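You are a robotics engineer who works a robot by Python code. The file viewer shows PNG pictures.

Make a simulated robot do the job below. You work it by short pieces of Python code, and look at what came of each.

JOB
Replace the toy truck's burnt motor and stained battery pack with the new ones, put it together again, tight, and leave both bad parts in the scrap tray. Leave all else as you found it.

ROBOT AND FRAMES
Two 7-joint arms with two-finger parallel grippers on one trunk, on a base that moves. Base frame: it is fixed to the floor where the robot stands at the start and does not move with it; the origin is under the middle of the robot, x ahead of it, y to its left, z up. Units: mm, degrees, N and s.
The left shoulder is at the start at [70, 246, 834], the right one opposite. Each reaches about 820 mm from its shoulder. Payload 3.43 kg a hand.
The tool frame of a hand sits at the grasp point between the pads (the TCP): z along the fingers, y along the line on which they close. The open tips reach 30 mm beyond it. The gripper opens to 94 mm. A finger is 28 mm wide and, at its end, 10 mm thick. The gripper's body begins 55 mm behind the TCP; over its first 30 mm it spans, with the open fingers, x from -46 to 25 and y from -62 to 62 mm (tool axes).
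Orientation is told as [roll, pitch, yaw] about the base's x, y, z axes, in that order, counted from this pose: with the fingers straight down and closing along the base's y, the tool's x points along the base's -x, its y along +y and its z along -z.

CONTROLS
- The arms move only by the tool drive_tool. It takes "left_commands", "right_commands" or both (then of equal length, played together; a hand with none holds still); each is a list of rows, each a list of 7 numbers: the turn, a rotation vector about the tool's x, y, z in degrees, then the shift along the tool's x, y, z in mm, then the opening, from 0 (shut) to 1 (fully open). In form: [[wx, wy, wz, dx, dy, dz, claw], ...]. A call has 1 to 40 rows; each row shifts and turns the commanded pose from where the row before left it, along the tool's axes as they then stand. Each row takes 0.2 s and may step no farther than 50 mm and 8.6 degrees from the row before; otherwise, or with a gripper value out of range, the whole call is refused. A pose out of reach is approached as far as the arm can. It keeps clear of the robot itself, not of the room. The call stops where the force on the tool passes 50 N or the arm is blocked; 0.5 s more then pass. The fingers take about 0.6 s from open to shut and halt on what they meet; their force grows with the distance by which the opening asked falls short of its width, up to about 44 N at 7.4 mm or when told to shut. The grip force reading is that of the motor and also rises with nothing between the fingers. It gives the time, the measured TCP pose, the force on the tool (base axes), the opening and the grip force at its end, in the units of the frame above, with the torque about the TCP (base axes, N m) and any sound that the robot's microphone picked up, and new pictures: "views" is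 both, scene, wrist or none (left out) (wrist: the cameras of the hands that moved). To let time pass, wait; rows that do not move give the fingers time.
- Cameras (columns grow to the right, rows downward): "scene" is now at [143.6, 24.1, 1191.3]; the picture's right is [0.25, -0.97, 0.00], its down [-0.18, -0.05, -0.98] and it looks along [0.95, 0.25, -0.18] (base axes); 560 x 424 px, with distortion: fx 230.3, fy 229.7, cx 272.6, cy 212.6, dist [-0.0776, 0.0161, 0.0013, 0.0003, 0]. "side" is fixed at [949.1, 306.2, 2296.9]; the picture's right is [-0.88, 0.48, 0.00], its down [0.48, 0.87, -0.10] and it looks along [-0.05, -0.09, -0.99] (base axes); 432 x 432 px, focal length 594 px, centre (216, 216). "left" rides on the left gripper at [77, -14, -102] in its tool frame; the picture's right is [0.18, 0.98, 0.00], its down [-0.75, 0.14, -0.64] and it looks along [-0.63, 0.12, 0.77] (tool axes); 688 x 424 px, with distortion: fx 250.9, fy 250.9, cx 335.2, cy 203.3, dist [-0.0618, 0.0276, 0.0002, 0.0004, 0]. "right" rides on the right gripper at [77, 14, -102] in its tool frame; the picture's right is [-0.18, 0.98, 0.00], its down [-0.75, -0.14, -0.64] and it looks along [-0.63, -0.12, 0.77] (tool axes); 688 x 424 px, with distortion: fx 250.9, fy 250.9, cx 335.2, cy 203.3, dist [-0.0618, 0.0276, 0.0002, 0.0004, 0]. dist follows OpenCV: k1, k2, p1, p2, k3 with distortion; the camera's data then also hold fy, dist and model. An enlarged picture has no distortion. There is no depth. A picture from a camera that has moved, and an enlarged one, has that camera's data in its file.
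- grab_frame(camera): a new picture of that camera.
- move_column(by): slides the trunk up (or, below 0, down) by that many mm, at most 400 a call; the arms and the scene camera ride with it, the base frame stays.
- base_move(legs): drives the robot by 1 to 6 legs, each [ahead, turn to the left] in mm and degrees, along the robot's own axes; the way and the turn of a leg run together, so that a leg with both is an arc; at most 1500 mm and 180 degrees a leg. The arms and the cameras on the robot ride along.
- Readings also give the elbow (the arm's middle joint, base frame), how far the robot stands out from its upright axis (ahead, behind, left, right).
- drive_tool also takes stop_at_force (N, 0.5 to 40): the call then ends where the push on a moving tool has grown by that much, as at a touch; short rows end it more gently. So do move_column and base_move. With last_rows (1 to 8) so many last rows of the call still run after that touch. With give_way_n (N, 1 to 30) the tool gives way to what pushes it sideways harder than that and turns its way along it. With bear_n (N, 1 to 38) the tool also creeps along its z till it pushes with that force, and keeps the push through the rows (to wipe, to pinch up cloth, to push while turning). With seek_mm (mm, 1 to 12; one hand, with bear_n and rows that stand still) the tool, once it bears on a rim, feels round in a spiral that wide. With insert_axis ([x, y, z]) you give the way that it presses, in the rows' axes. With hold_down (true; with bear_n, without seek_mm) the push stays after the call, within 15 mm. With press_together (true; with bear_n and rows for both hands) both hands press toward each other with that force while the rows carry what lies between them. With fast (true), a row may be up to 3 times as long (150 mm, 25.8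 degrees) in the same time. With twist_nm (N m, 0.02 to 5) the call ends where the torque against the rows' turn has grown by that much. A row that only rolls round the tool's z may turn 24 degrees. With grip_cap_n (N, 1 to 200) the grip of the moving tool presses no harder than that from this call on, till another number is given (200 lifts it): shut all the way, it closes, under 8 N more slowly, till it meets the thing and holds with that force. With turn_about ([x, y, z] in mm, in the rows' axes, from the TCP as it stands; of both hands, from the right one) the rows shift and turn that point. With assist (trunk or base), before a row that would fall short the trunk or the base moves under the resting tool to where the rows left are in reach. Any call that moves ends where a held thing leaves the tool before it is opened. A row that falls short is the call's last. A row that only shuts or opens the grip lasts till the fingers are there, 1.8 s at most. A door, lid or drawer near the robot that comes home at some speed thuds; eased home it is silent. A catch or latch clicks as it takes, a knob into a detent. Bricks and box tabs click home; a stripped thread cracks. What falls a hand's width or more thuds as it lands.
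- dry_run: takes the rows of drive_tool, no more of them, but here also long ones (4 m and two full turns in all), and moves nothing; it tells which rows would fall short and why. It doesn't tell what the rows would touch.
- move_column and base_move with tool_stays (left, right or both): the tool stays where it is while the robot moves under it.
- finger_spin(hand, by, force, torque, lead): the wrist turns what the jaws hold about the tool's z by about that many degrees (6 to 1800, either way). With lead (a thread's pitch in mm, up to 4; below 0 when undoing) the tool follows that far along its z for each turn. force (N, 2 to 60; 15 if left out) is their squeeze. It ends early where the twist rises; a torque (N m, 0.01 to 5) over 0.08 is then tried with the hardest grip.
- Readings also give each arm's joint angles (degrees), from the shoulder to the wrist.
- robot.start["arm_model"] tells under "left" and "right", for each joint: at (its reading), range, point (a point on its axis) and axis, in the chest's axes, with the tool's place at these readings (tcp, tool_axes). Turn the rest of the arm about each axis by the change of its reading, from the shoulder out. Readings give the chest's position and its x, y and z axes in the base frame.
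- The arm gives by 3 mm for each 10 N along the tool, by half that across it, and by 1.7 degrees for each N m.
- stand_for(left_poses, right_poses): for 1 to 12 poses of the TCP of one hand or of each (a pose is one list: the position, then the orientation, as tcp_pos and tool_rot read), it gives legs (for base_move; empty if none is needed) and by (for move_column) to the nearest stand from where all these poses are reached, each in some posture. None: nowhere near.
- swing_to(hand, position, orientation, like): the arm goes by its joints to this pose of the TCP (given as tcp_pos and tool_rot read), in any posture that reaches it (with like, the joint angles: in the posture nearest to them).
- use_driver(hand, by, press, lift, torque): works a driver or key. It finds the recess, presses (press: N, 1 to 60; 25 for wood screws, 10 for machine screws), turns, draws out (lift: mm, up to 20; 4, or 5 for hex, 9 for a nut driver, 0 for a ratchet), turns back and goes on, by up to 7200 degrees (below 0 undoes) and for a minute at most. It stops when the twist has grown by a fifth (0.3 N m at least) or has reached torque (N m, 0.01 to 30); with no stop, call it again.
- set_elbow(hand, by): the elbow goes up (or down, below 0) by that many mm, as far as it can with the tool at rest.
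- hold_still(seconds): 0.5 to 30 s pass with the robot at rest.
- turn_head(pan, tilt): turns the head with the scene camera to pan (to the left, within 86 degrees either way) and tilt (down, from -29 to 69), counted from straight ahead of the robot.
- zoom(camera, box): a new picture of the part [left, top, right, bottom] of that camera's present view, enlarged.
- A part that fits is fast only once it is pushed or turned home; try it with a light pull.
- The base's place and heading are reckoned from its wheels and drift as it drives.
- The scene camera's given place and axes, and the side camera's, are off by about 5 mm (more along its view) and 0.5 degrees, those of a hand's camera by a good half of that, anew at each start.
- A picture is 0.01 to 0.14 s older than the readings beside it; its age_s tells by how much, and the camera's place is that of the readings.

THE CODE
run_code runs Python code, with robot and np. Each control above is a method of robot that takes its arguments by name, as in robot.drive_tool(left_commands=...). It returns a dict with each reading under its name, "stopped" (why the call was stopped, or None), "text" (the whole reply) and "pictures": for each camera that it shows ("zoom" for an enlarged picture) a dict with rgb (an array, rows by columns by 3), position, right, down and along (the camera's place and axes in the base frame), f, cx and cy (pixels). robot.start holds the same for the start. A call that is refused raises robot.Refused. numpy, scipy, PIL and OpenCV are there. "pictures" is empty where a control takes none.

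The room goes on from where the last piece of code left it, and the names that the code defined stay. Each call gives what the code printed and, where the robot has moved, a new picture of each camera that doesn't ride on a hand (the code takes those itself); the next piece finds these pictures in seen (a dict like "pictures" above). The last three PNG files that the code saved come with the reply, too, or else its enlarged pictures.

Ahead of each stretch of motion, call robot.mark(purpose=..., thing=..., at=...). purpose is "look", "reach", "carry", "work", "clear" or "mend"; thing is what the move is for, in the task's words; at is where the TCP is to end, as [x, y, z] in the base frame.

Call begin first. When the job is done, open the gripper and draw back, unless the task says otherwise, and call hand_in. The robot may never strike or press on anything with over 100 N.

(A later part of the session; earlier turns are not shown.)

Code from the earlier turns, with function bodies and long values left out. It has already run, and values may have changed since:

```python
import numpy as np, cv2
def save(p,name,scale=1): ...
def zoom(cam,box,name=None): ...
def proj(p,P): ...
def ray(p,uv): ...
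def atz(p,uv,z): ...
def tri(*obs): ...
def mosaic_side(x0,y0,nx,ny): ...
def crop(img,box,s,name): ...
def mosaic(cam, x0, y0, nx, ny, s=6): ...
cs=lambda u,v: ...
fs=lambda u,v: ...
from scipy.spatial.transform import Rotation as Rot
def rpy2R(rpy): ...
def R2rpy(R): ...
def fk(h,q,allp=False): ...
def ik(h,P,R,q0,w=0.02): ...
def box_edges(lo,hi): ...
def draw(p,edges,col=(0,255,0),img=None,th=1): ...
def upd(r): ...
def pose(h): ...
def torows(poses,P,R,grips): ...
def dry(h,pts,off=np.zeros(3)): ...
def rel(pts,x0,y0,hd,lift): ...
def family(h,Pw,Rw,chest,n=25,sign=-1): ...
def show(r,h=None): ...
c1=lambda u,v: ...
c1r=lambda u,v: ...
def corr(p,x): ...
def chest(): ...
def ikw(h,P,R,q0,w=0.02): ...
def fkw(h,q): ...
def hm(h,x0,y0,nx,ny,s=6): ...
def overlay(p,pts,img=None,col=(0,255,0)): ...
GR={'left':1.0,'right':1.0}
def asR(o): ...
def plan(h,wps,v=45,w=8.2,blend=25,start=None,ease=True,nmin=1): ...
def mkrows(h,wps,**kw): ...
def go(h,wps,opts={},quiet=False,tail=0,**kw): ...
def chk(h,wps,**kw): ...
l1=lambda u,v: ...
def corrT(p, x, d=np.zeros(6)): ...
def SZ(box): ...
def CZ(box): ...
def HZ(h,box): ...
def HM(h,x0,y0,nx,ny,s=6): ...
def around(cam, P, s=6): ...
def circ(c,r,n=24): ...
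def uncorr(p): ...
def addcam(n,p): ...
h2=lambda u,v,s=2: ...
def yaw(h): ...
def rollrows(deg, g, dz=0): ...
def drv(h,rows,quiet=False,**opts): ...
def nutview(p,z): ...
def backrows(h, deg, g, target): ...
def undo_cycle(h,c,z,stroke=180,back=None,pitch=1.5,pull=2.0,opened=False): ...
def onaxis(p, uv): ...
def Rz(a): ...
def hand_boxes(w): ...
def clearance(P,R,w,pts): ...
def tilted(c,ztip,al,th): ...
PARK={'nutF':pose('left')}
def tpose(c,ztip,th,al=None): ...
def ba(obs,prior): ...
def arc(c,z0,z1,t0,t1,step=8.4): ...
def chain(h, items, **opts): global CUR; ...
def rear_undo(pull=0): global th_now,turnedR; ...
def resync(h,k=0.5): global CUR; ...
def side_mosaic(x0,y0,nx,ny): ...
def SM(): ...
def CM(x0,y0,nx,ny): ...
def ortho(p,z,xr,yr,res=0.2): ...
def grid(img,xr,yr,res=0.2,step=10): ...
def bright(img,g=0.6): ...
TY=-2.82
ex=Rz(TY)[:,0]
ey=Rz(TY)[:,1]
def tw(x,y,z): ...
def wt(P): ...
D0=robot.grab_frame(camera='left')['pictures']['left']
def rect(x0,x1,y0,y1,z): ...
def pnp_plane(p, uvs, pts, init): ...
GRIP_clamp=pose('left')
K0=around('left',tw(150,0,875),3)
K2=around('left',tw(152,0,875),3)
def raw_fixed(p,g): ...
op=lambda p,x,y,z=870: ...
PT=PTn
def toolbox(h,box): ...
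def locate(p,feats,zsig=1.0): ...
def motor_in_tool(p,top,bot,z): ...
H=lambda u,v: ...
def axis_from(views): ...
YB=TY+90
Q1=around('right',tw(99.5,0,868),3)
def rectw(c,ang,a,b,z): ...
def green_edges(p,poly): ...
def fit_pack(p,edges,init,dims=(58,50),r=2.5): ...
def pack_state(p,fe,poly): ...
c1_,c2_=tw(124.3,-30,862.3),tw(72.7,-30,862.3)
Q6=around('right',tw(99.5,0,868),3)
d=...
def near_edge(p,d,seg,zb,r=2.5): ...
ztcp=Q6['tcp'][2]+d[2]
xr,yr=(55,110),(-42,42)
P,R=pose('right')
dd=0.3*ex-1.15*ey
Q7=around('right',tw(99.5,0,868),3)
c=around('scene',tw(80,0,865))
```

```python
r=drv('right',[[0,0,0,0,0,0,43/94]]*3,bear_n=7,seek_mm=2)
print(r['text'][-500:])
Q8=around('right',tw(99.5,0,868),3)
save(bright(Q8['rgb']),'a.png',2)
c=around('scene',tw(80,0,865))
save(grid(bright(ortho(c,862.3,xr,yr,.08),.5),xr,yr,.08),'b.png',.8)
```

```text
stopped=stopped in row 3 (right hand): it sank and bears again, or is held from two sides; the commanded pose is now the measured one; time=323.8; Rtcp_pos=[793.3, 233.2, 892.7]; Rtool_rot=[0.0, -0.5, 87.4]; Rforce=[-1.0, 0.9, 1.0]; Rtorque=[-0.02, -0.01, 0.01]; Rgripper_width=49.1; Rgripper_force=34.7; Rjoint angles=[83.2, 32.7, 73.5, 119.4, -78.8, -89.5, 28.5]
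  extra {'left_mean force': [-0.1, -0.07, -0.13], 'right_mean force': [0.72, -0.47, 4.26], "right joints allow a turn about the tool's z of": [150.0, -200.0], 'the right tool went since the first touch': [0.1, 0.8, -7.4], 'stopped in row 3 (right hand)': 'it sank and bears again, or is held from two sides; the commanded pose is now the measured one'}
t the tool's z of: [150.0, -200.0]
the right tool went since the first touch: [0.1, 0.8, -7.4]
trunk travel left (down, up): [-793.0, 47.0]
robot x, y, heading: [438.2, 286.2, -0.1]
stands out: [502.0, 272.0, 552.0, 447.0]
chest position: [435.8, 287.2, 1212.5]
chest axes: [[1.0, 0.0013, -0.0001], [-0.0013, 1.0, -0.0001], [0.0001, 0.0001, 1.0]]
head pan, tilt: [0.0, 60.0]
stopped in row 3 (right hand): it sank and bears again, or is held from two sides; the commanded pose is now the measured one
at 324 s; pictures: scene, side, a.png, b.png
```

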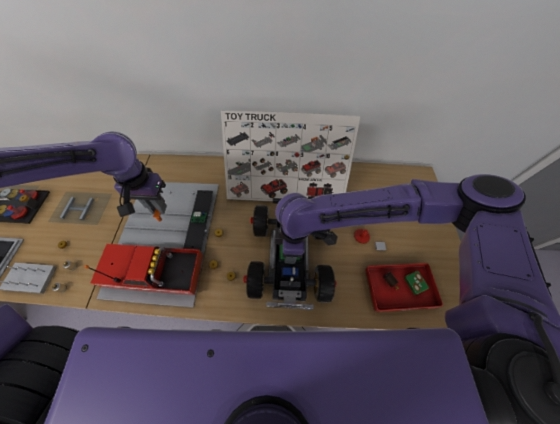

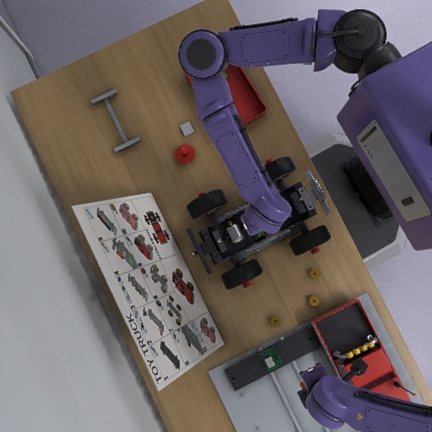

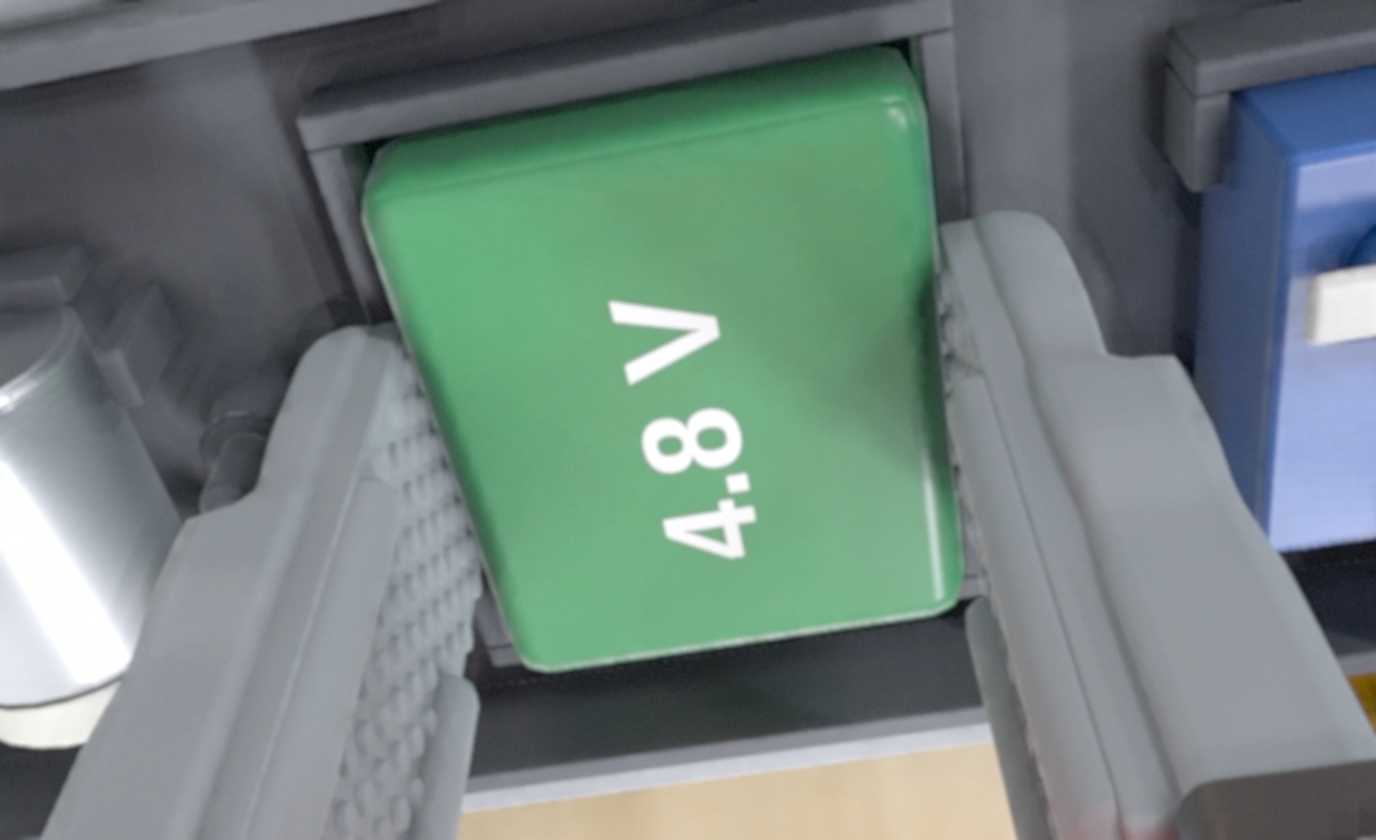

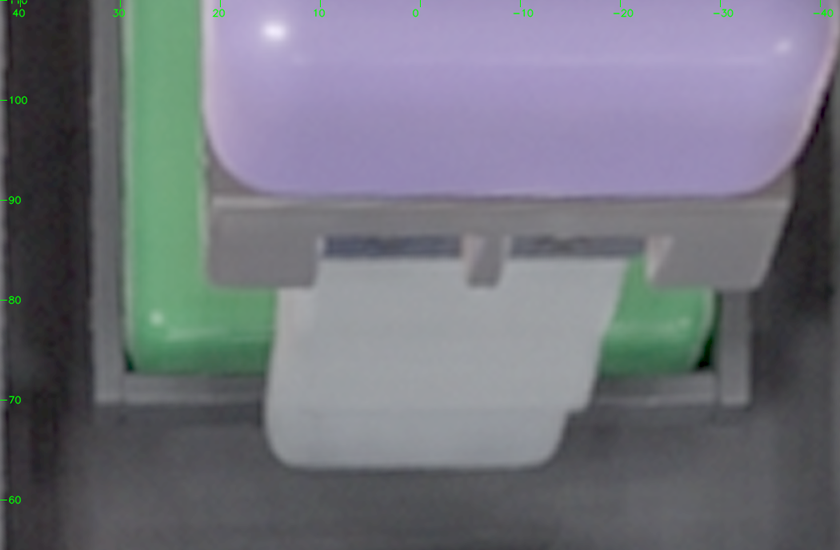

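```python
def go2(WL,WR,kl={},kr={},opts={}):
    a=mkrows('left',WL,**kl); b=mkrows('right',WR,**kr); n=max(len(a),len(b))
    a=[[0.]*6+[GR['left']]]*(n-len(a))+a; b=b+[[0.]*6+[b[-1][6]]]*(n-len(b))
    r=robot.drive_tool(left_commands=a,right_commands=b,**opts); GR['left']=a[-1][6]; GR['right']=b[-1][6]; return show(r)
P,R=pose('right')
robot.mark(purpose='clear',thing='new battery pack',at=[830,-110,1010])
r=drv('right',[[0,0,0,0,0,0,57/94]],quiet=True)
r=go('right',[(P+[0,0,30],None,57,14),(P+[2,-15,75],None,66)],blend=10,quiet=True)
robot.mark(purpose='carry',thing='motor clamp',at=[float(x) for x in GRIP_clamp[0]])
Tc=np.array([862.0,228.6,937.9])
r=go2([([870,330,990],TY,0),(Tc+[0,8,35],TY),(Tc,TY,None,18)],[([830,-110,1010],50,80)],kl=dict(blend=30,v=40),kr=dict(v=45))
K3=around('left',tw(152,0,875),3)
save(bright(np.vstack([K2['rgb'],K3['rgb']])),'a.png',2)
S10=side_mosaic(215,185,1,1); C10=around('scene',tw(99.5,0,860))
xr,yr=(60,140),(-42,42)
save(np.hstack([grid(bright(ortho(p,871,xr,yr,.16),.55),xr,yr,.16) for p in (S10,C10)]),'b.png')
```

```text
stopped=None; time=329.0; Ltcp_pos=[862.6, 229.5, 939.2]; Ltool_rot=[-0.2, 0.1, -2.6]; Lforce=[0.6, 0.2, -0.1]; Ltorque=[-0.02, 0.03, 0.01]; Lgripper_width=16.7; Lgripper_force=43.8; Ljoint angles=[118.9, -7.0, 47.7, 92.3, -37.8, -57.4, 86.4]; Rtcp_pos=[831.1, -109.6, 1009.4]; Rtool_rot=[-0.2, 0.3, 50.3]; Rforce=[-0.2, 0.6, -1.2]; Rtorque=[-0.02, -0.01, -0.06]; Rgripper_width=79.1; Rgripper_force=0.1; Rjoint angles=[99.6, 92.0, 78.3, 121.8, -57.4, -107.5, 13.9]
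  extra {"left joints allow a turn about the tool's z of": [290.0, -70.0], "right joints allow a turn about the tool's z of": [150.0, -180.0]}
at 329 s; pictures: scene, side, a.png, b.png
```

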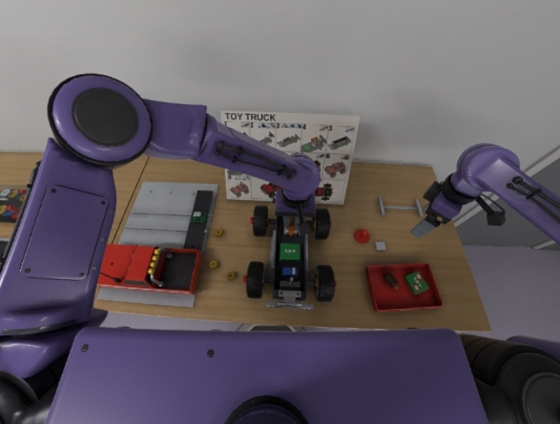

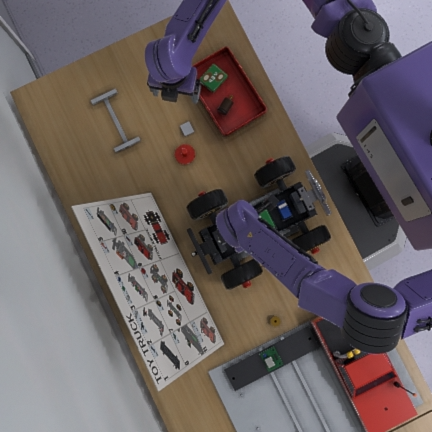

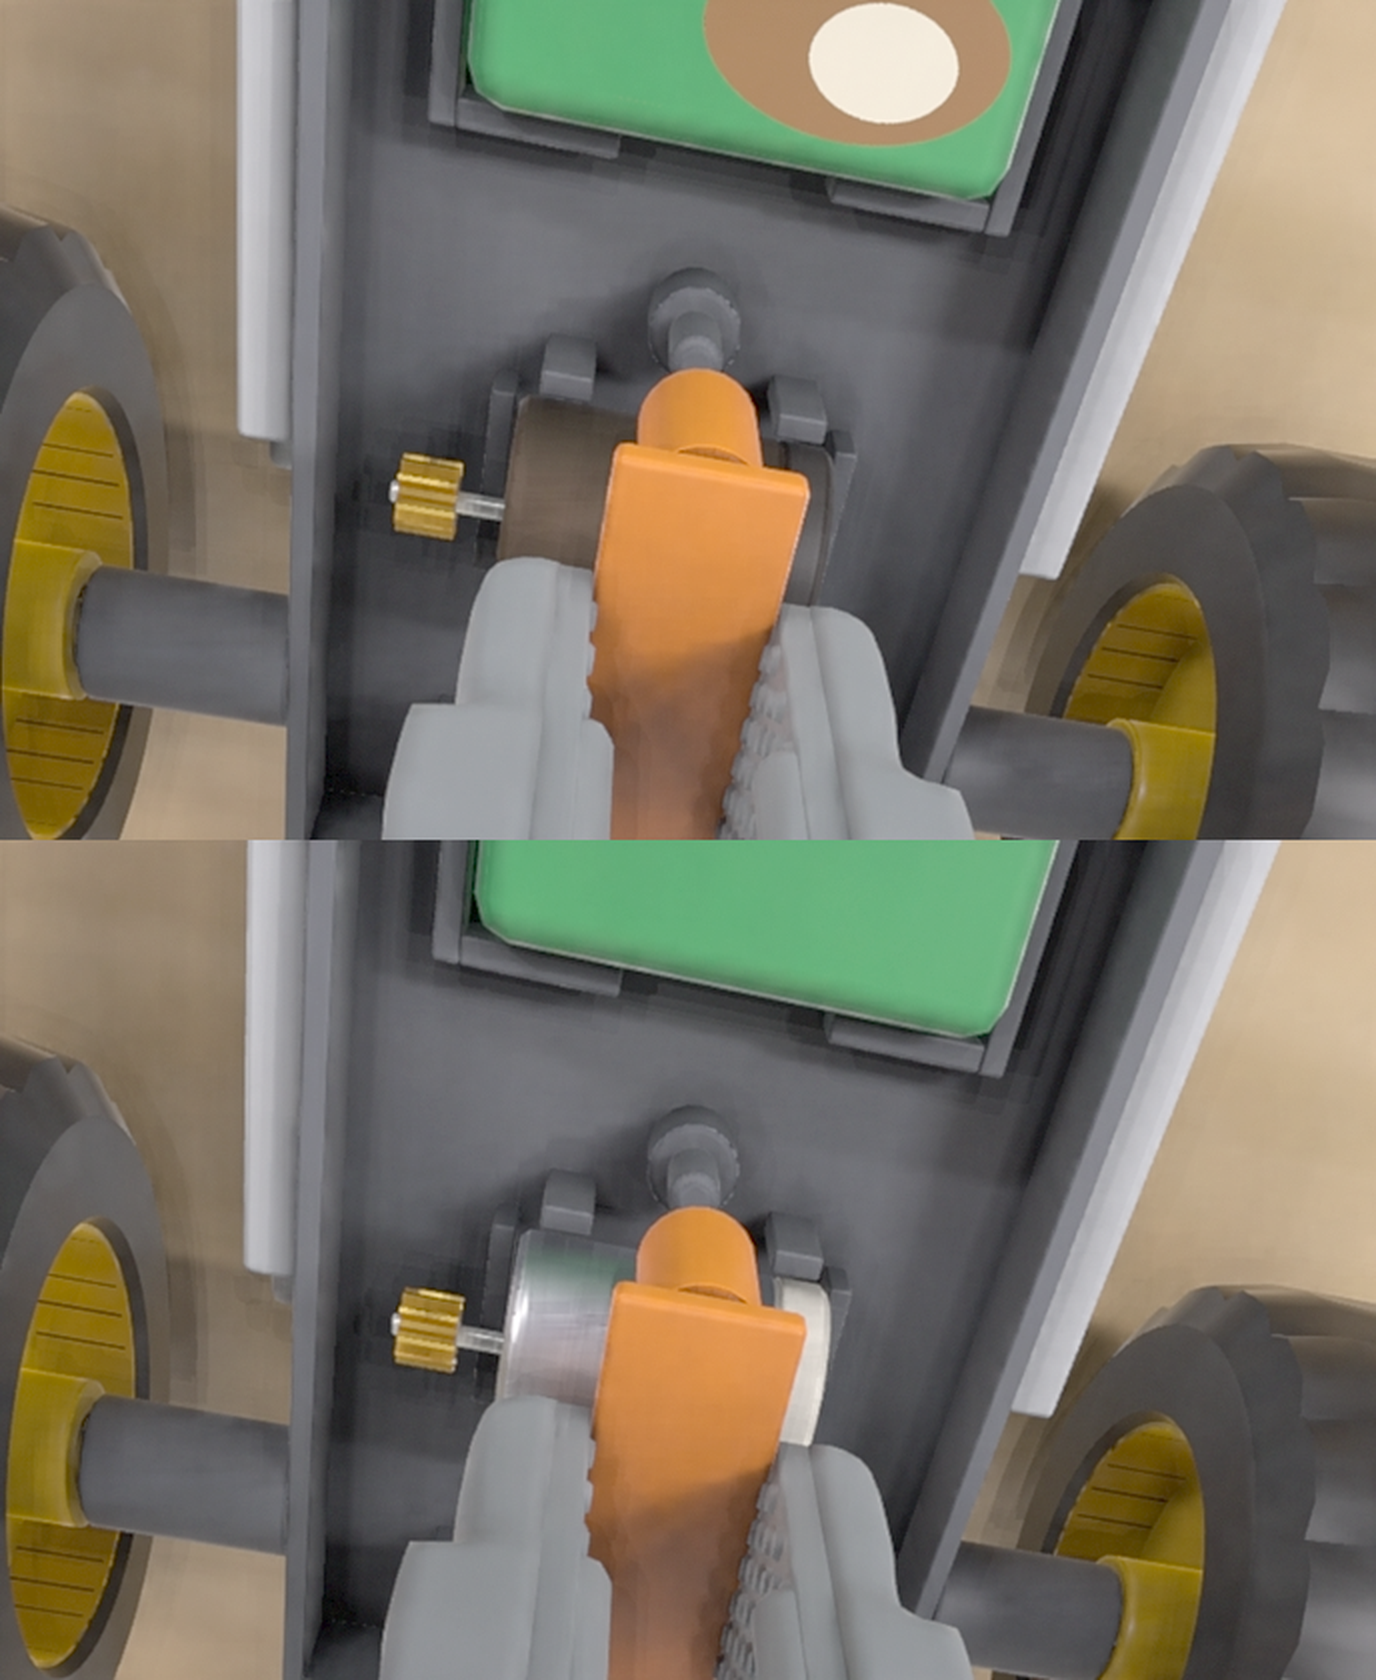

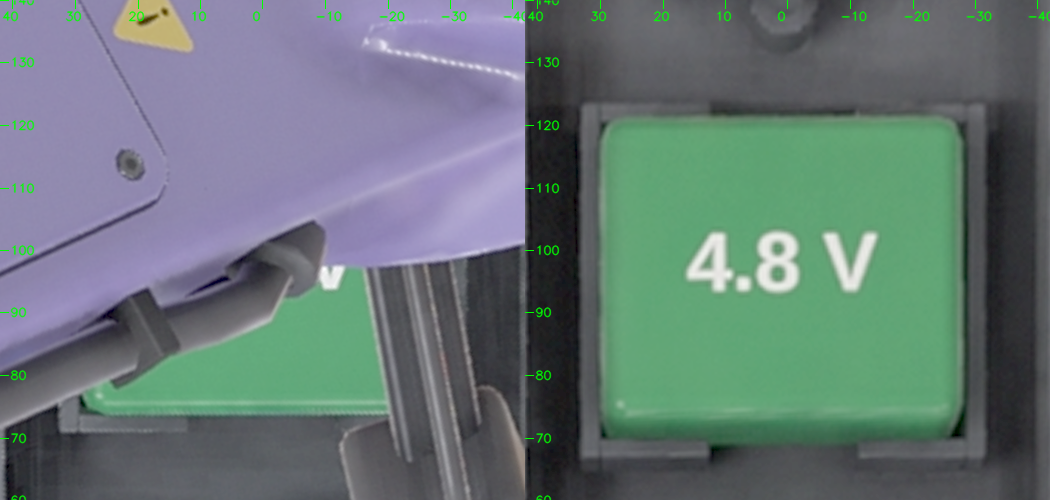

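```python
P,R=pose('left'); dd=0.5*ex
r=go('left',[(P+dd+[0,0,-10],TY+0.1,None,4),(P+dd+[0,0,-33],TY+0.1,None,2)],blend=1,ease=False,opts=dict(stop_at_force=4))
K4=around('left',tw(150,0,875),3)
save(bright(np.vstack([K0['rgb'],K4['rgb']])),'a.png',1.5)
```

```text
stopped=stopped in row 8 (left hand): the force on the tool changed by as much as was asked; the commanded pose now lies on the row's line, as far along as the tool got; time=331.0; Ltcp_pos=[864.0, 227.7, 921.7]; Ltool_rot=[-0.1, 0.2, -2.6]; Lforce=[-0.3, 0.5, 0.4]; Ltorque=[0.03, 0.03, 0.0]; Lgripper_width=16.7; Lgripper_force=43.7; Ljoint angles=[116.9, -8.6, 46.2, 90.6, -38.6, -55.8, 85.8]
  extra {"left joints allow a turn about the tool's z of": [280.0, -60.0], 'stopped in row 8 (left hand)': "the force on the tool changed by as much as was asked; the commanded pose now lies on the row's line, as far along as the tool got"}
at 331 s; pictures: scene, side, a.png
```

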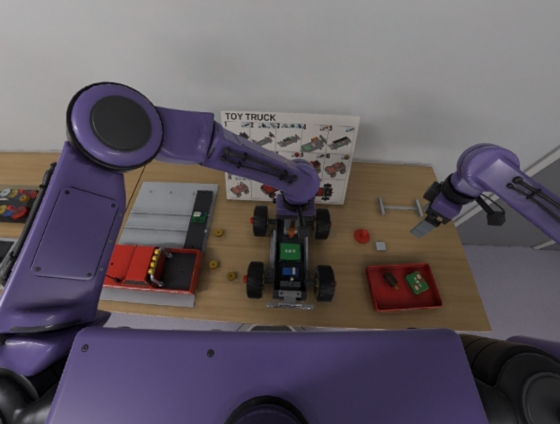

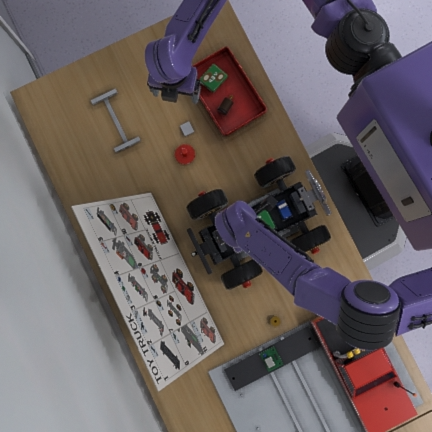

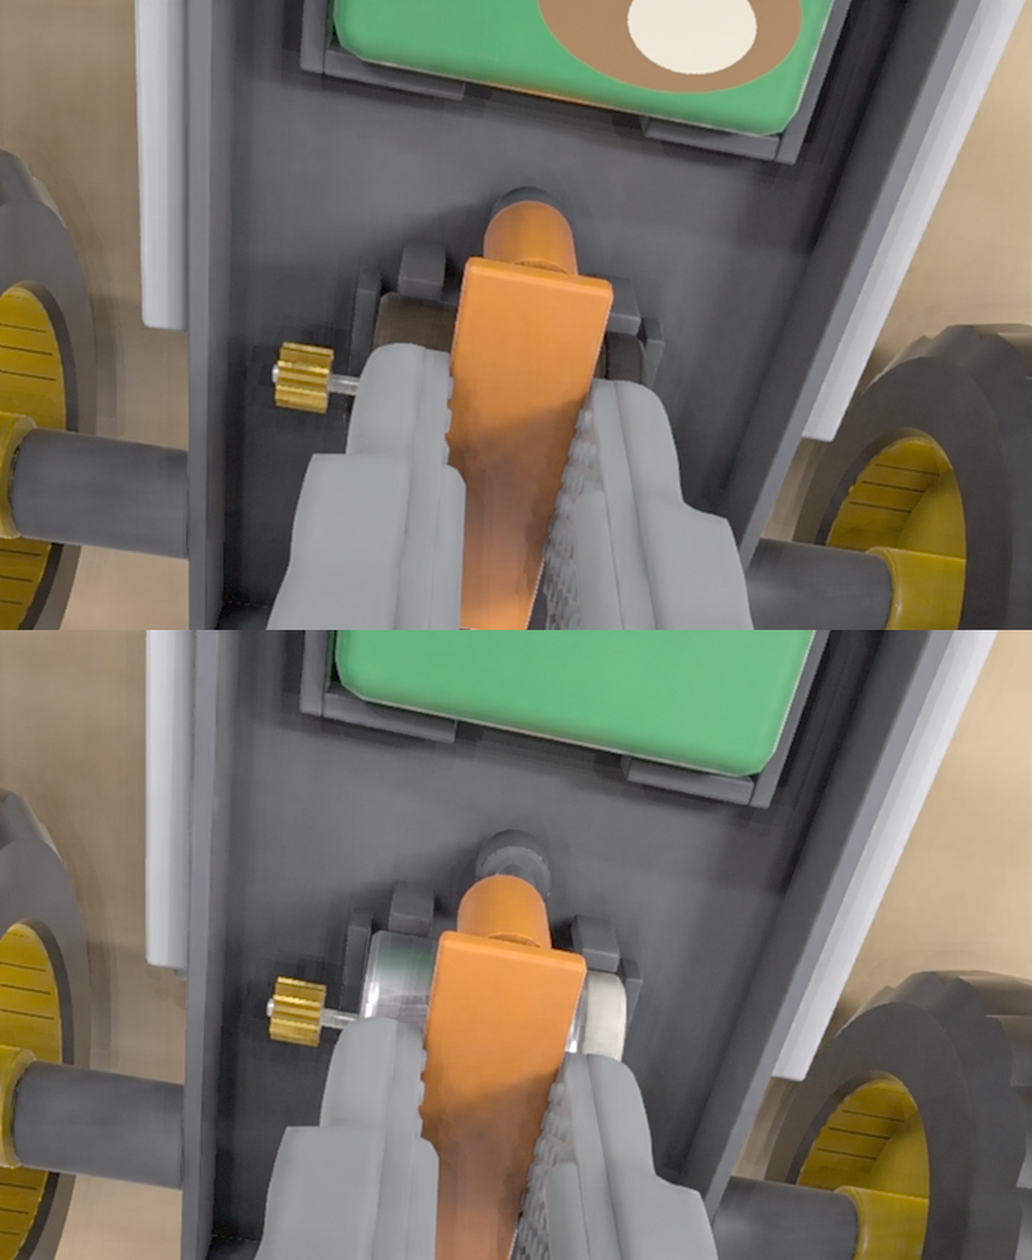

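```python
H=lambda u,v:h2(u,v,1.5)
ref=[(H(301,68),862.3),(H(797,163),862.3),(H(273,372),869.0),(H(527,187),855.5),(H(401,283),867.3),(H(444,288),867.3)]
new=[H(301,82),H(768,178),H(268,376),H(514,199),H(389,288),H(430,294)]
X=[atz(K0,uv,z) for uv,z in ref]
d,e=locate(K4,list(zip(X,new)),1.5); print(d,e)
def inhand(p,uv,z):
    o,dd=ray(p,uv); o=p['R'].T@(o-p['tcp']); dd=p['R'].T@dd; return o+dd*(z-o[2])/dd[2]
a0=(inhand(K0,H(467,266),25.7)+inhand(K0,H(612,292),25.7))/2; a4=(inhand(K4,H(440,311),25.7)+inhand(K4,H(586,337),25.7))/2
print(a0,a4)
Rc=Rot.from_rotvec(np.radians(d[3:])).as_matrix()
err=(K4['tcp']+d[:3]+Rc@K4['R']@a4)-(K0['tcp']+K0['R']@a0); print('front end error',err@ex,err@ey,err[2],'yaw',R2rpy(Rc@K4['R'])[2]-R2rpy(K0['R'])[2])
```

```text
[-0.8  2.  -0.1 -0.1 -0.   0.2] 1.8507677868934922
[28.1  0.4 25.7] [27.6 -1.7 25.7]
front end error 1.563839781144633 -1.4167420182009254 10.709053461713893 yaw 0.3757105911964027
at 331 s; pictures: none, as the robot has not moved
```

```python
P,R=pose('left'); dd=-1.45*ex+1.2*ey; Rn=Rz(-0.35)@R
r=go('left',[(P+dd+[0,0,0.3],Rn,None,1.0),(P+dd+[0,0,-14],Rn,None,1.5)],blend=.1,ease=False,opts=dict(stop_at_force=5))
K5=around('left',tw(150,0,875),3)
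save(bright(K5['rgb']),'a.png',1.5)
```

```text
stopped=stopped in row 12 (left hand): the force on the tool changed by as much as was asked; the commanded pose now lies on the row's line, as far along as the tool got; time=334.0; Ltcp_pos=[861.1, 228.4, 913.0]; Ltool_rot=[0.2, 0.0, -3.2]; Lforce=[-2.3, 1.0, 0.6]; Ltorque=[-0.07, 0.0, -0.03]; Lgripper_width=16.7; Lgripper_force=43.5; Ljoint angles=[116.1, -9.5, 45.2, 90.4, -39.3, -54.6, 85.3]
  extra {"left joints allow a turn about the tool's z of": [280.0, -60.0], 'heard': 'snap', 'stopped in row 12 (left hand)': "the force on the tool changed by as much as was asked; the commanded pose now lies on the row's line, as far along as the tool got"}
at 334 s; pictures: scene, side, a.png
```

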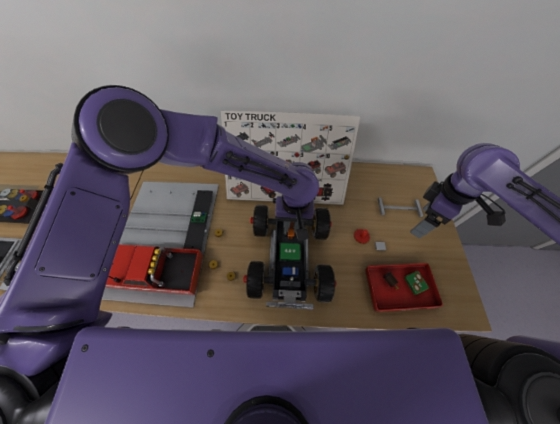

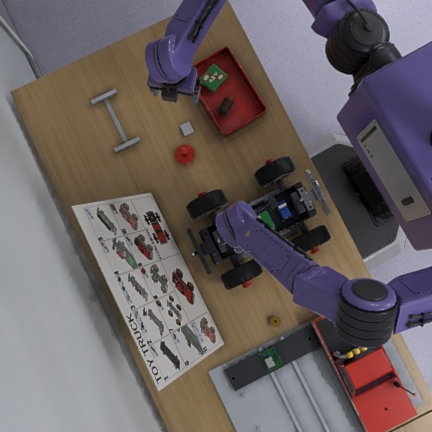

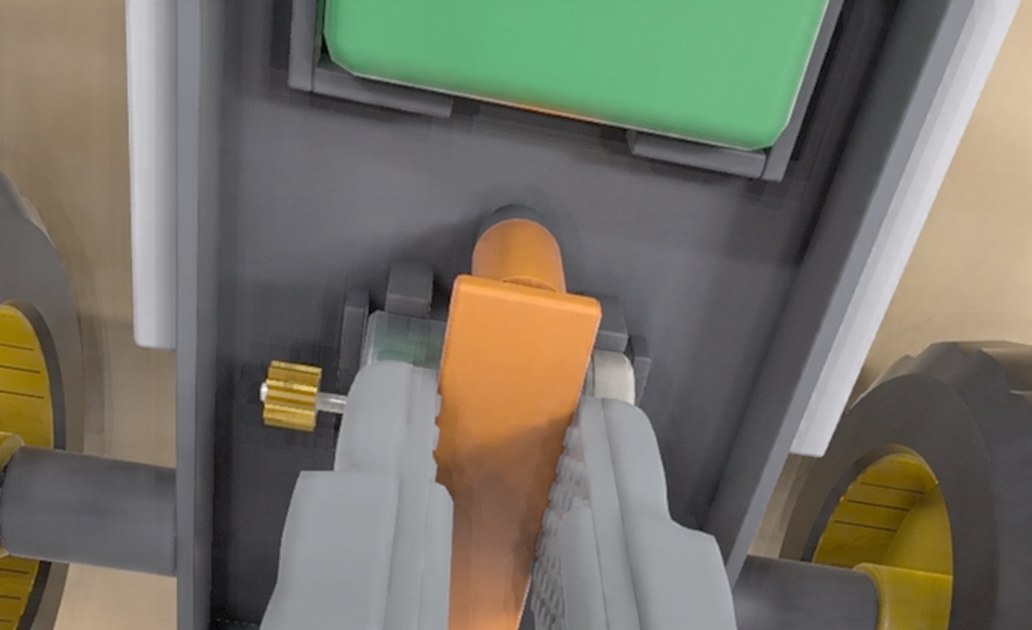

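```python
robot.mark(purpose='work',thing='motor clamp',at=[861.1,228.4,912])
P,R=pose('left')
rows=[list(np.r_[0,0,0,R.T@np.array([-0.3,0.1,0.7]),0])]+[[0,0,0,0,0,0,0]]*5
r=drv('left',rows)
```

```text
stopped=None; time=335.3; Ltcp_pos=[861.2, 228.3, 913.0]; Ltool_rot=[0.2, 0.0, -3.2]; Lforce=[-1.5, 0.8, -3.0]; Ltorque=[-0.1, -0.03, -0.06]; Lgripper_width=16.7; Lgripper_force=43.8; Ljoint angles=[116.2, -9.5, 45.2, 90.4, -39.2, -54.6, 85.3]
  extra {'left_mean force': [-0.74, 0.51, -2.55], 'right_mean force': [-0.19, 0.1, -0.17], "left joints allow a turn about the tool's z of": [280.0, -60.0]}
at 335 s; pictures: scene, side
```

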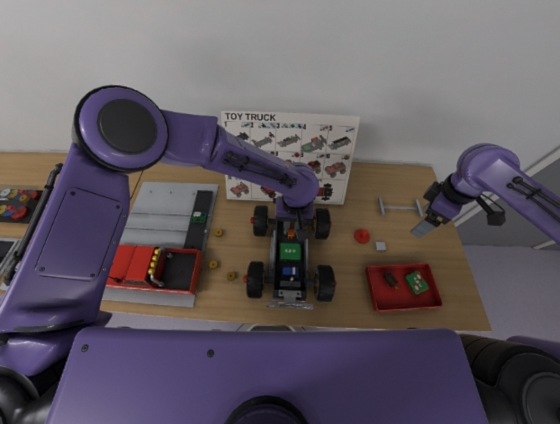

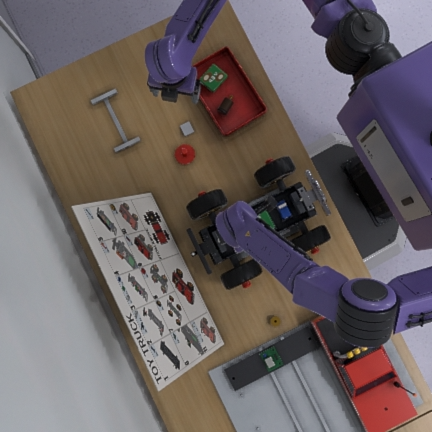

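```python
robot.mark(purpose='clear',thing='motor clamp',at=[861,230,960])
r=drv('left',[[0,0,0,0,0,0.7,0],[0,0,0,0,0,0,0],[0,0,0,0,0,0,28/94]],quiet=True); print(r.get('heard'),r['left_force'])
P,R=pose('left'); Pd,Rd=PARK['deck']
robot.mark(purpose='reach',thing='deck',at=[float(x) for x in Pd])
r=go('left',[(P+[0,2,55],None,30,22),([890,420,975],TY,66),(Pd+[0,0,70],TY,70),(Pd+[0,0,22],TY,70,22)],blend=35)
S11=around('side',tw(167,0,880)); C11=around('scene',tw(167,0,880))
xr,yr=(120,215),(-50,50)
save(np.hstack([grid(bright(ortho(p,870,xr,yr,.16),.5),xr,yr,.16) for p in (S11,C11)]),'b.png')
D3=around('left',Pd-[0,0,20],2.5)
save(draw(dict(D3,rgb=bright(D3['rgb'])),rectw(Pd+ex*15,TY,115,28.8,816.5)),'a.png',1.7)
```

```text
None [-0.5, 0.7, -0.3]
stopped=None; time=339.5; Ltcp_pos=[914.1, 537.2, 857.0]; Ltool_rot=[0.0, -0.1, -2.8]; Lforce=[0.3, 0.0, -0.5]; Ltorque=[0.01, -0.02, 0.01]; Lgripper_width=69.8; Lgripper_force=0.1; Ljoint angles=[115.5, 33.4, 26.4, 102.0, -59.4, -46.8, 56.9]
  extra {"left joints allow a turn about the tool's z of": [240.0, -200.0]}
at 340 s; pictures: scene, side, b.png, a.png
```

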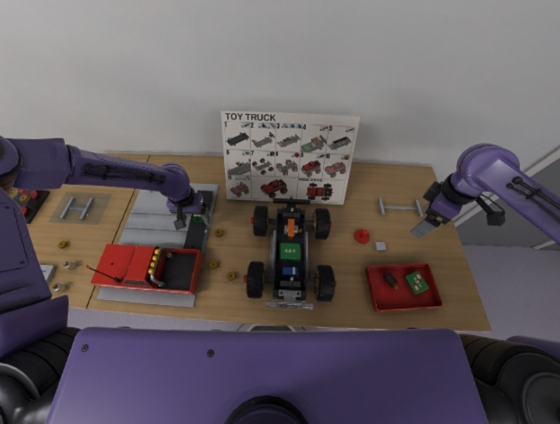

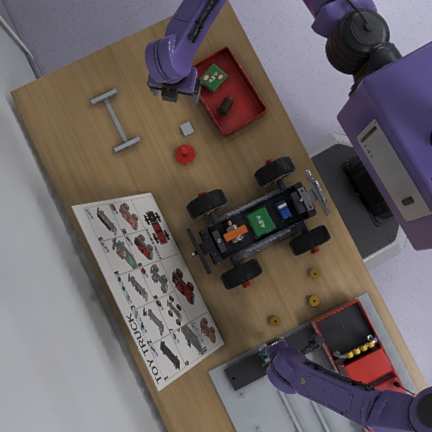

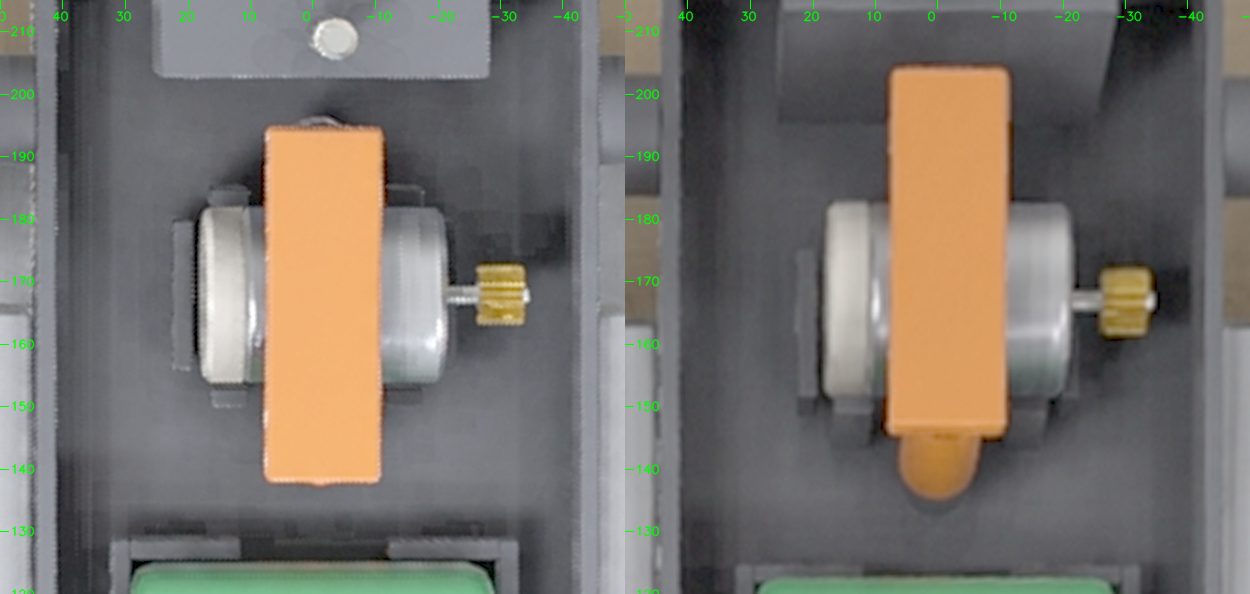

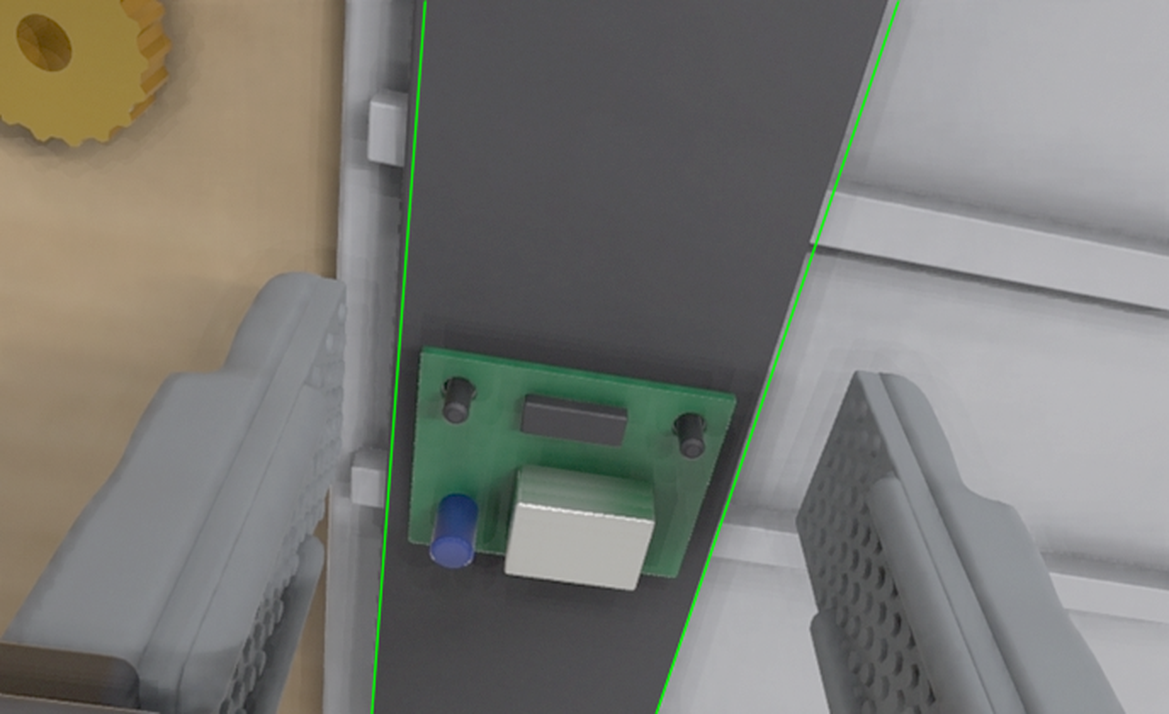

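```python
T=np.array([Pd[0],Pd[1]-0.8,837.8])
r=go('left',[(T+[0,0,8],TY,67,7),(T,TY,66,4)],blend=1,opts=dict(stop_at_force=4))
r=drv('left',[[0,0,0,0,0,0,52.5/94]]*2)
D4=robot.grab_frame(camera='left')['pictures']['left']
sF=around('side',tw(0,0,940)); sR=around('side',tw(210,0,920)); cF=around('scene',tw(0,0,925)); cR=around('scene',tw(210,0,910))
ims=[]
for p,x,z in [(sF,0,950),(cF,0,950),(sR,210,924.5),(cR,210,924.5)]:
    xr,yr=(x-15,x+15),(-15,15); ims.append(grid(bright(ortho(p,z,xr,yr,.07),.8),xr,yr,.07,5))
save(np.hstack(ims),'b.png')
save(bright(np.vstack([D0['rgb'][100:300,200:480],D4['rgb'][100:300,200:480]])),'a.png',3)
```

```text
stopped=None; time=341.0; Ltcp_pos=[915.4, 534.5, 838.4]; Ltool_rot=[0.0, -0.1, -2.8]; Lforce=[0.7, -0.3, -0.3]; Ltorque=[0.03, -0.02, 0.03]; Lgripper_width=66.6; Lgripper_force=0.1; Ljoint angles=[112.4, 31.7, 26.3, 99.9, -60.5, -44.4, 56.9]
  extra {"left joints allow a turn about the tool's z of": [240.0, -200.0]}
stopped=None; time=341.8; Ltcp_pos=[913.2, 535.3, 837.2]; Ltool_rot=[0.1, -0.1, -2.8]; Lforce=[0.7, 0.1, -0.8]; Ltorque=[0.02, 0.0, -0.01]; Lgripper_width=57.2; Lgripper_force=26.6; Ljoint angles=[112.5, 31.7, 26.1, 100.1, -60.7, -44.2, 57.1]
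  extra {'left_mean force': [0.05, 0.09, -0.11], 'right_mean force': [0.12, 0.01, 0.27], "left joints allow a turn about the tool's z of": [240.0, -200.0]}
at 342 s; pictures: scene, side, b.png, a.png
```

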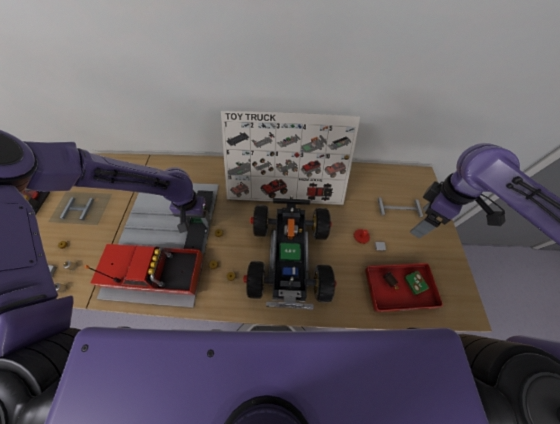

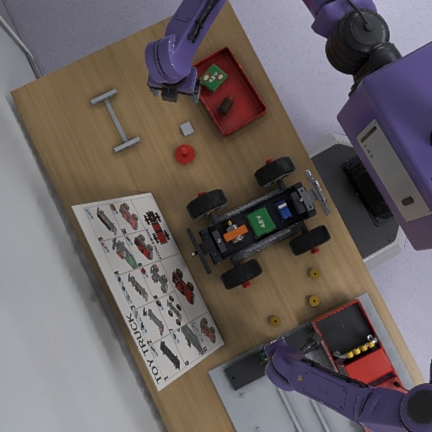

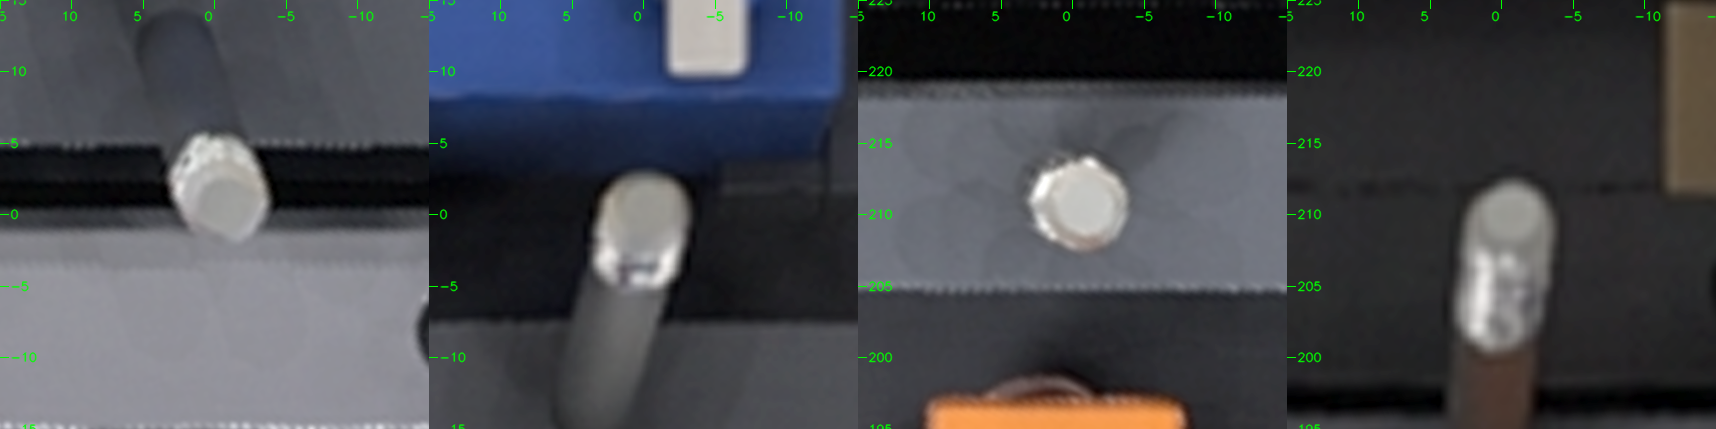

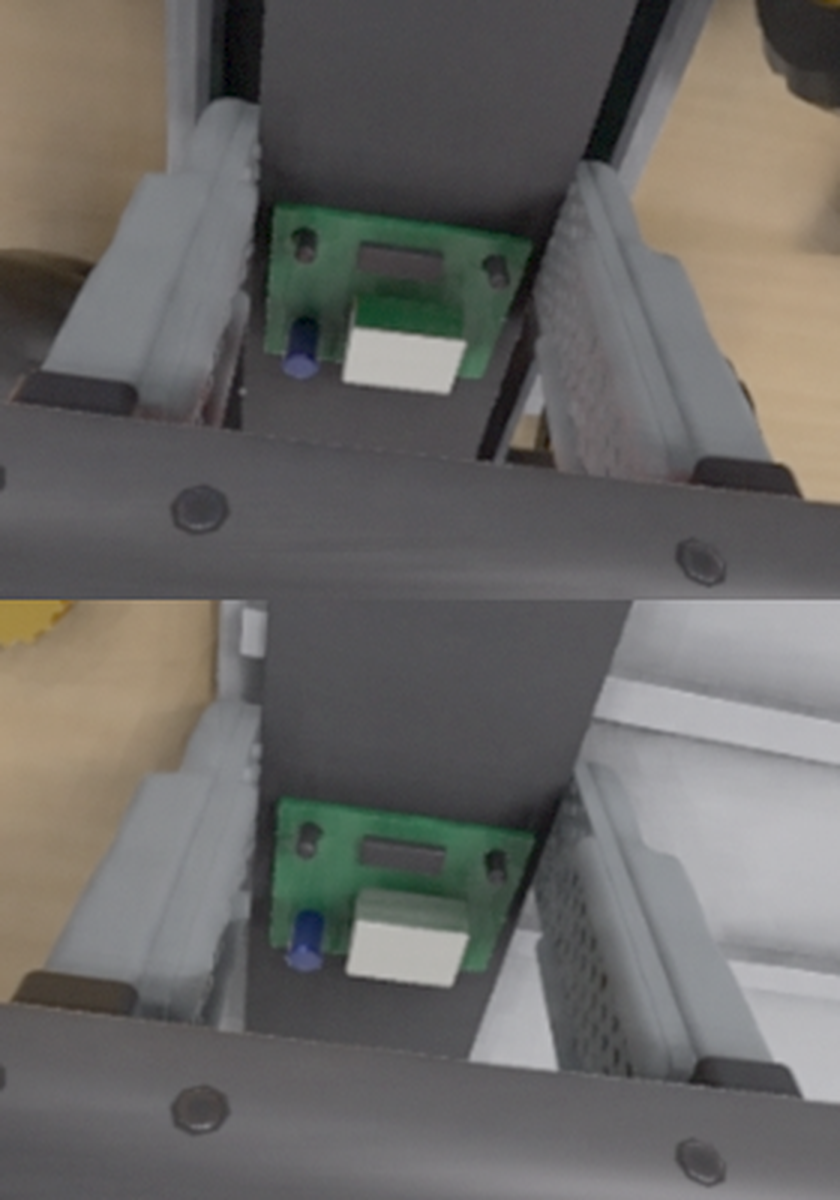

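```python
P,R=pose('left'); GR['left']=52.5/94
T=tw(90.3,-0.9,980)
robot.mark(purpose='carry',thing='deck',at=[float(x) for x in tw(90.3,-0.9,912)])
r=go('left',[(P+[0,0,95],None,None,28),([865,440,1000],TY),(T+[0,20,18],TY),(T,TY,None,14)],v=38,blend=30)
def holes(zF,zR,xF=0.4,xR=210.6):
    cF=around('scene',tw(0,0,zF)); sF=around('side',tw(0,0,zF)); sR=around('side',tw(210,0,zR)); cR=around('scene',tw(210,0,zR))
    ims=[]
    for p,x,z in [(sF,0,zF),(cF,0,zF),(sR,210,zR),(cR,210,zR)]:
        xr,yr=(x-17,x+17),(-17,17); ims.append(grid(bright(ortho(p,z,xr,yr,.08),.55),xr,yr,.08,5))
    return np.hstack(ims)
zd=pose('left')[0][2]-21.4
save(holes(zd,zd),'b.png'); print(zd,wt(pose('left')[0]))
```

```text
stopped=None; time=345.3; Ltcp_pos=[787.1, 230.3, 982.2]; Ltool_rot=[0.0, 0.2, -2.8]; Lforce=[0.8, -0.5, 0.5]; Ltorque=[0.04, 0.01, 0.0]; Lgripper_width=57.2; Lgripper_force=25.9; Ljoint angles=[132.5, -6.6, 51.9, 108.0, -33.6, -53.3, 92.5]
  extra {"left joints allow a turn about the tool's z of": [320.0, -50.0]}
960.8000000000001 [ 92.3  -2.  982.2]
at 345 s; pictures: scene, side, b.png
```

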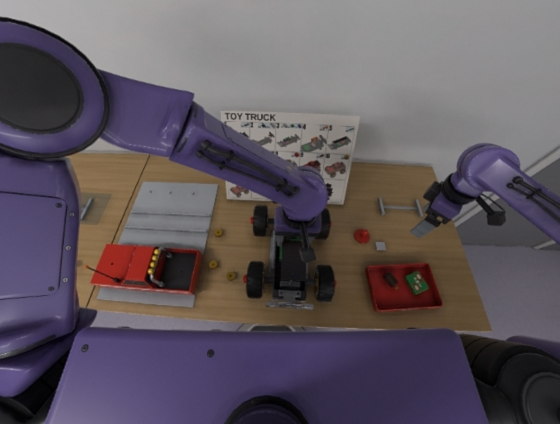

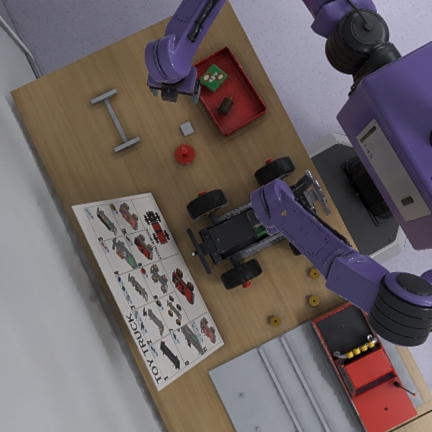

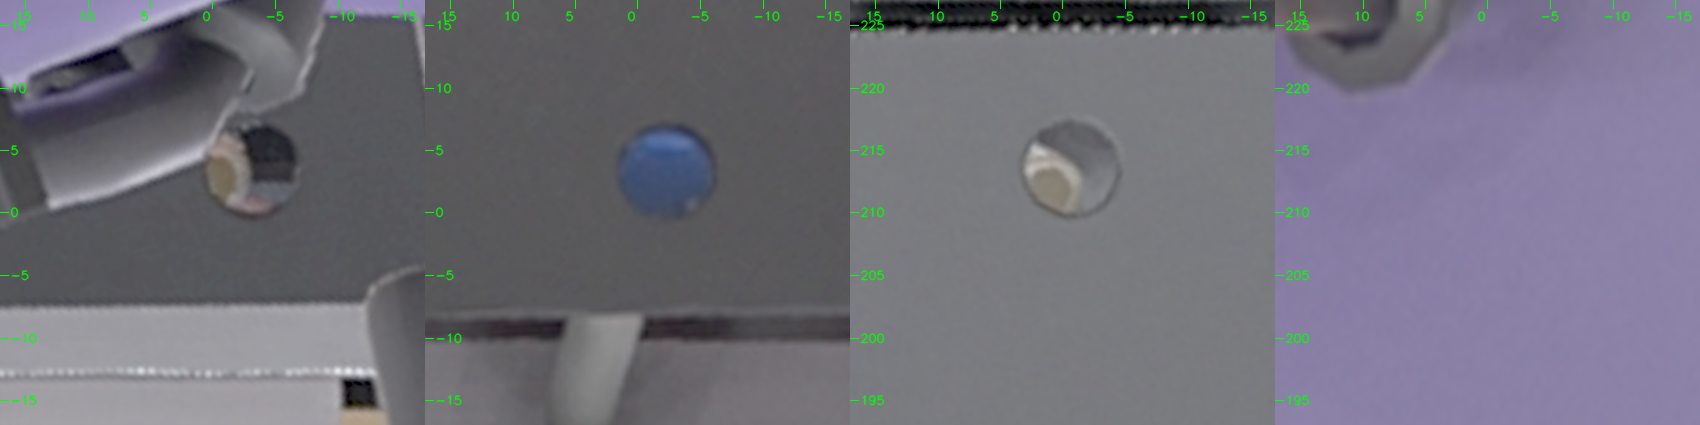

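```python
P,R=pose('left'); dd=-3.0*ex+1.2*ey; Rn=Rz(-0.55)@R
r=go('left',[(P+dd+[0,0,-2],Rn,None,2),(P+dd+[0,0,-16],Rn,None,2.8),(P+dd+[0,0,-62],Rn,None,4.5),(P+dd+[0,0,-76],Rn,None,2.5)],blend=.1,ease=False,opts=dict(stop_at_force=4))
zd=pose('left')[0][2]-21.4
save(holes(zd,zd),'b.png'); print(zd,wt(pose('left')[0]))
```

```text
stopped=stopped in row 22 (left hand): the force on the tool changed by as much as was asked; the commanded pose now lies on the row's line, as far along as the tool got; time=350.2; Ltcp_pos=[784.0, 232.6, 911.9]; Ltool_rot=[0.1, -0.1, -3.3]; Lforce=[-0.2, -0.3, 0.9]; Ltorque=[0.04, -0.17, 0.05]; Lgripper_width=57.2; Lgripper_force=26.2; Ljoint angles=[125.2, -13.0, 45.9, 105.8, -42.6, -44.0, 94.1]
  extra {"left joints allow a turn about the tool's z of": [290.0, -30.0], 'stopped in row 22 (left hand)': "the force on the tool changed by as much as was asked; the commanded pose now lies on the row's line, as far along as the tool got"}
890.5 [ 89.1   0.2 911.9]
at 350 s; pictures: scene, side, b.png
```

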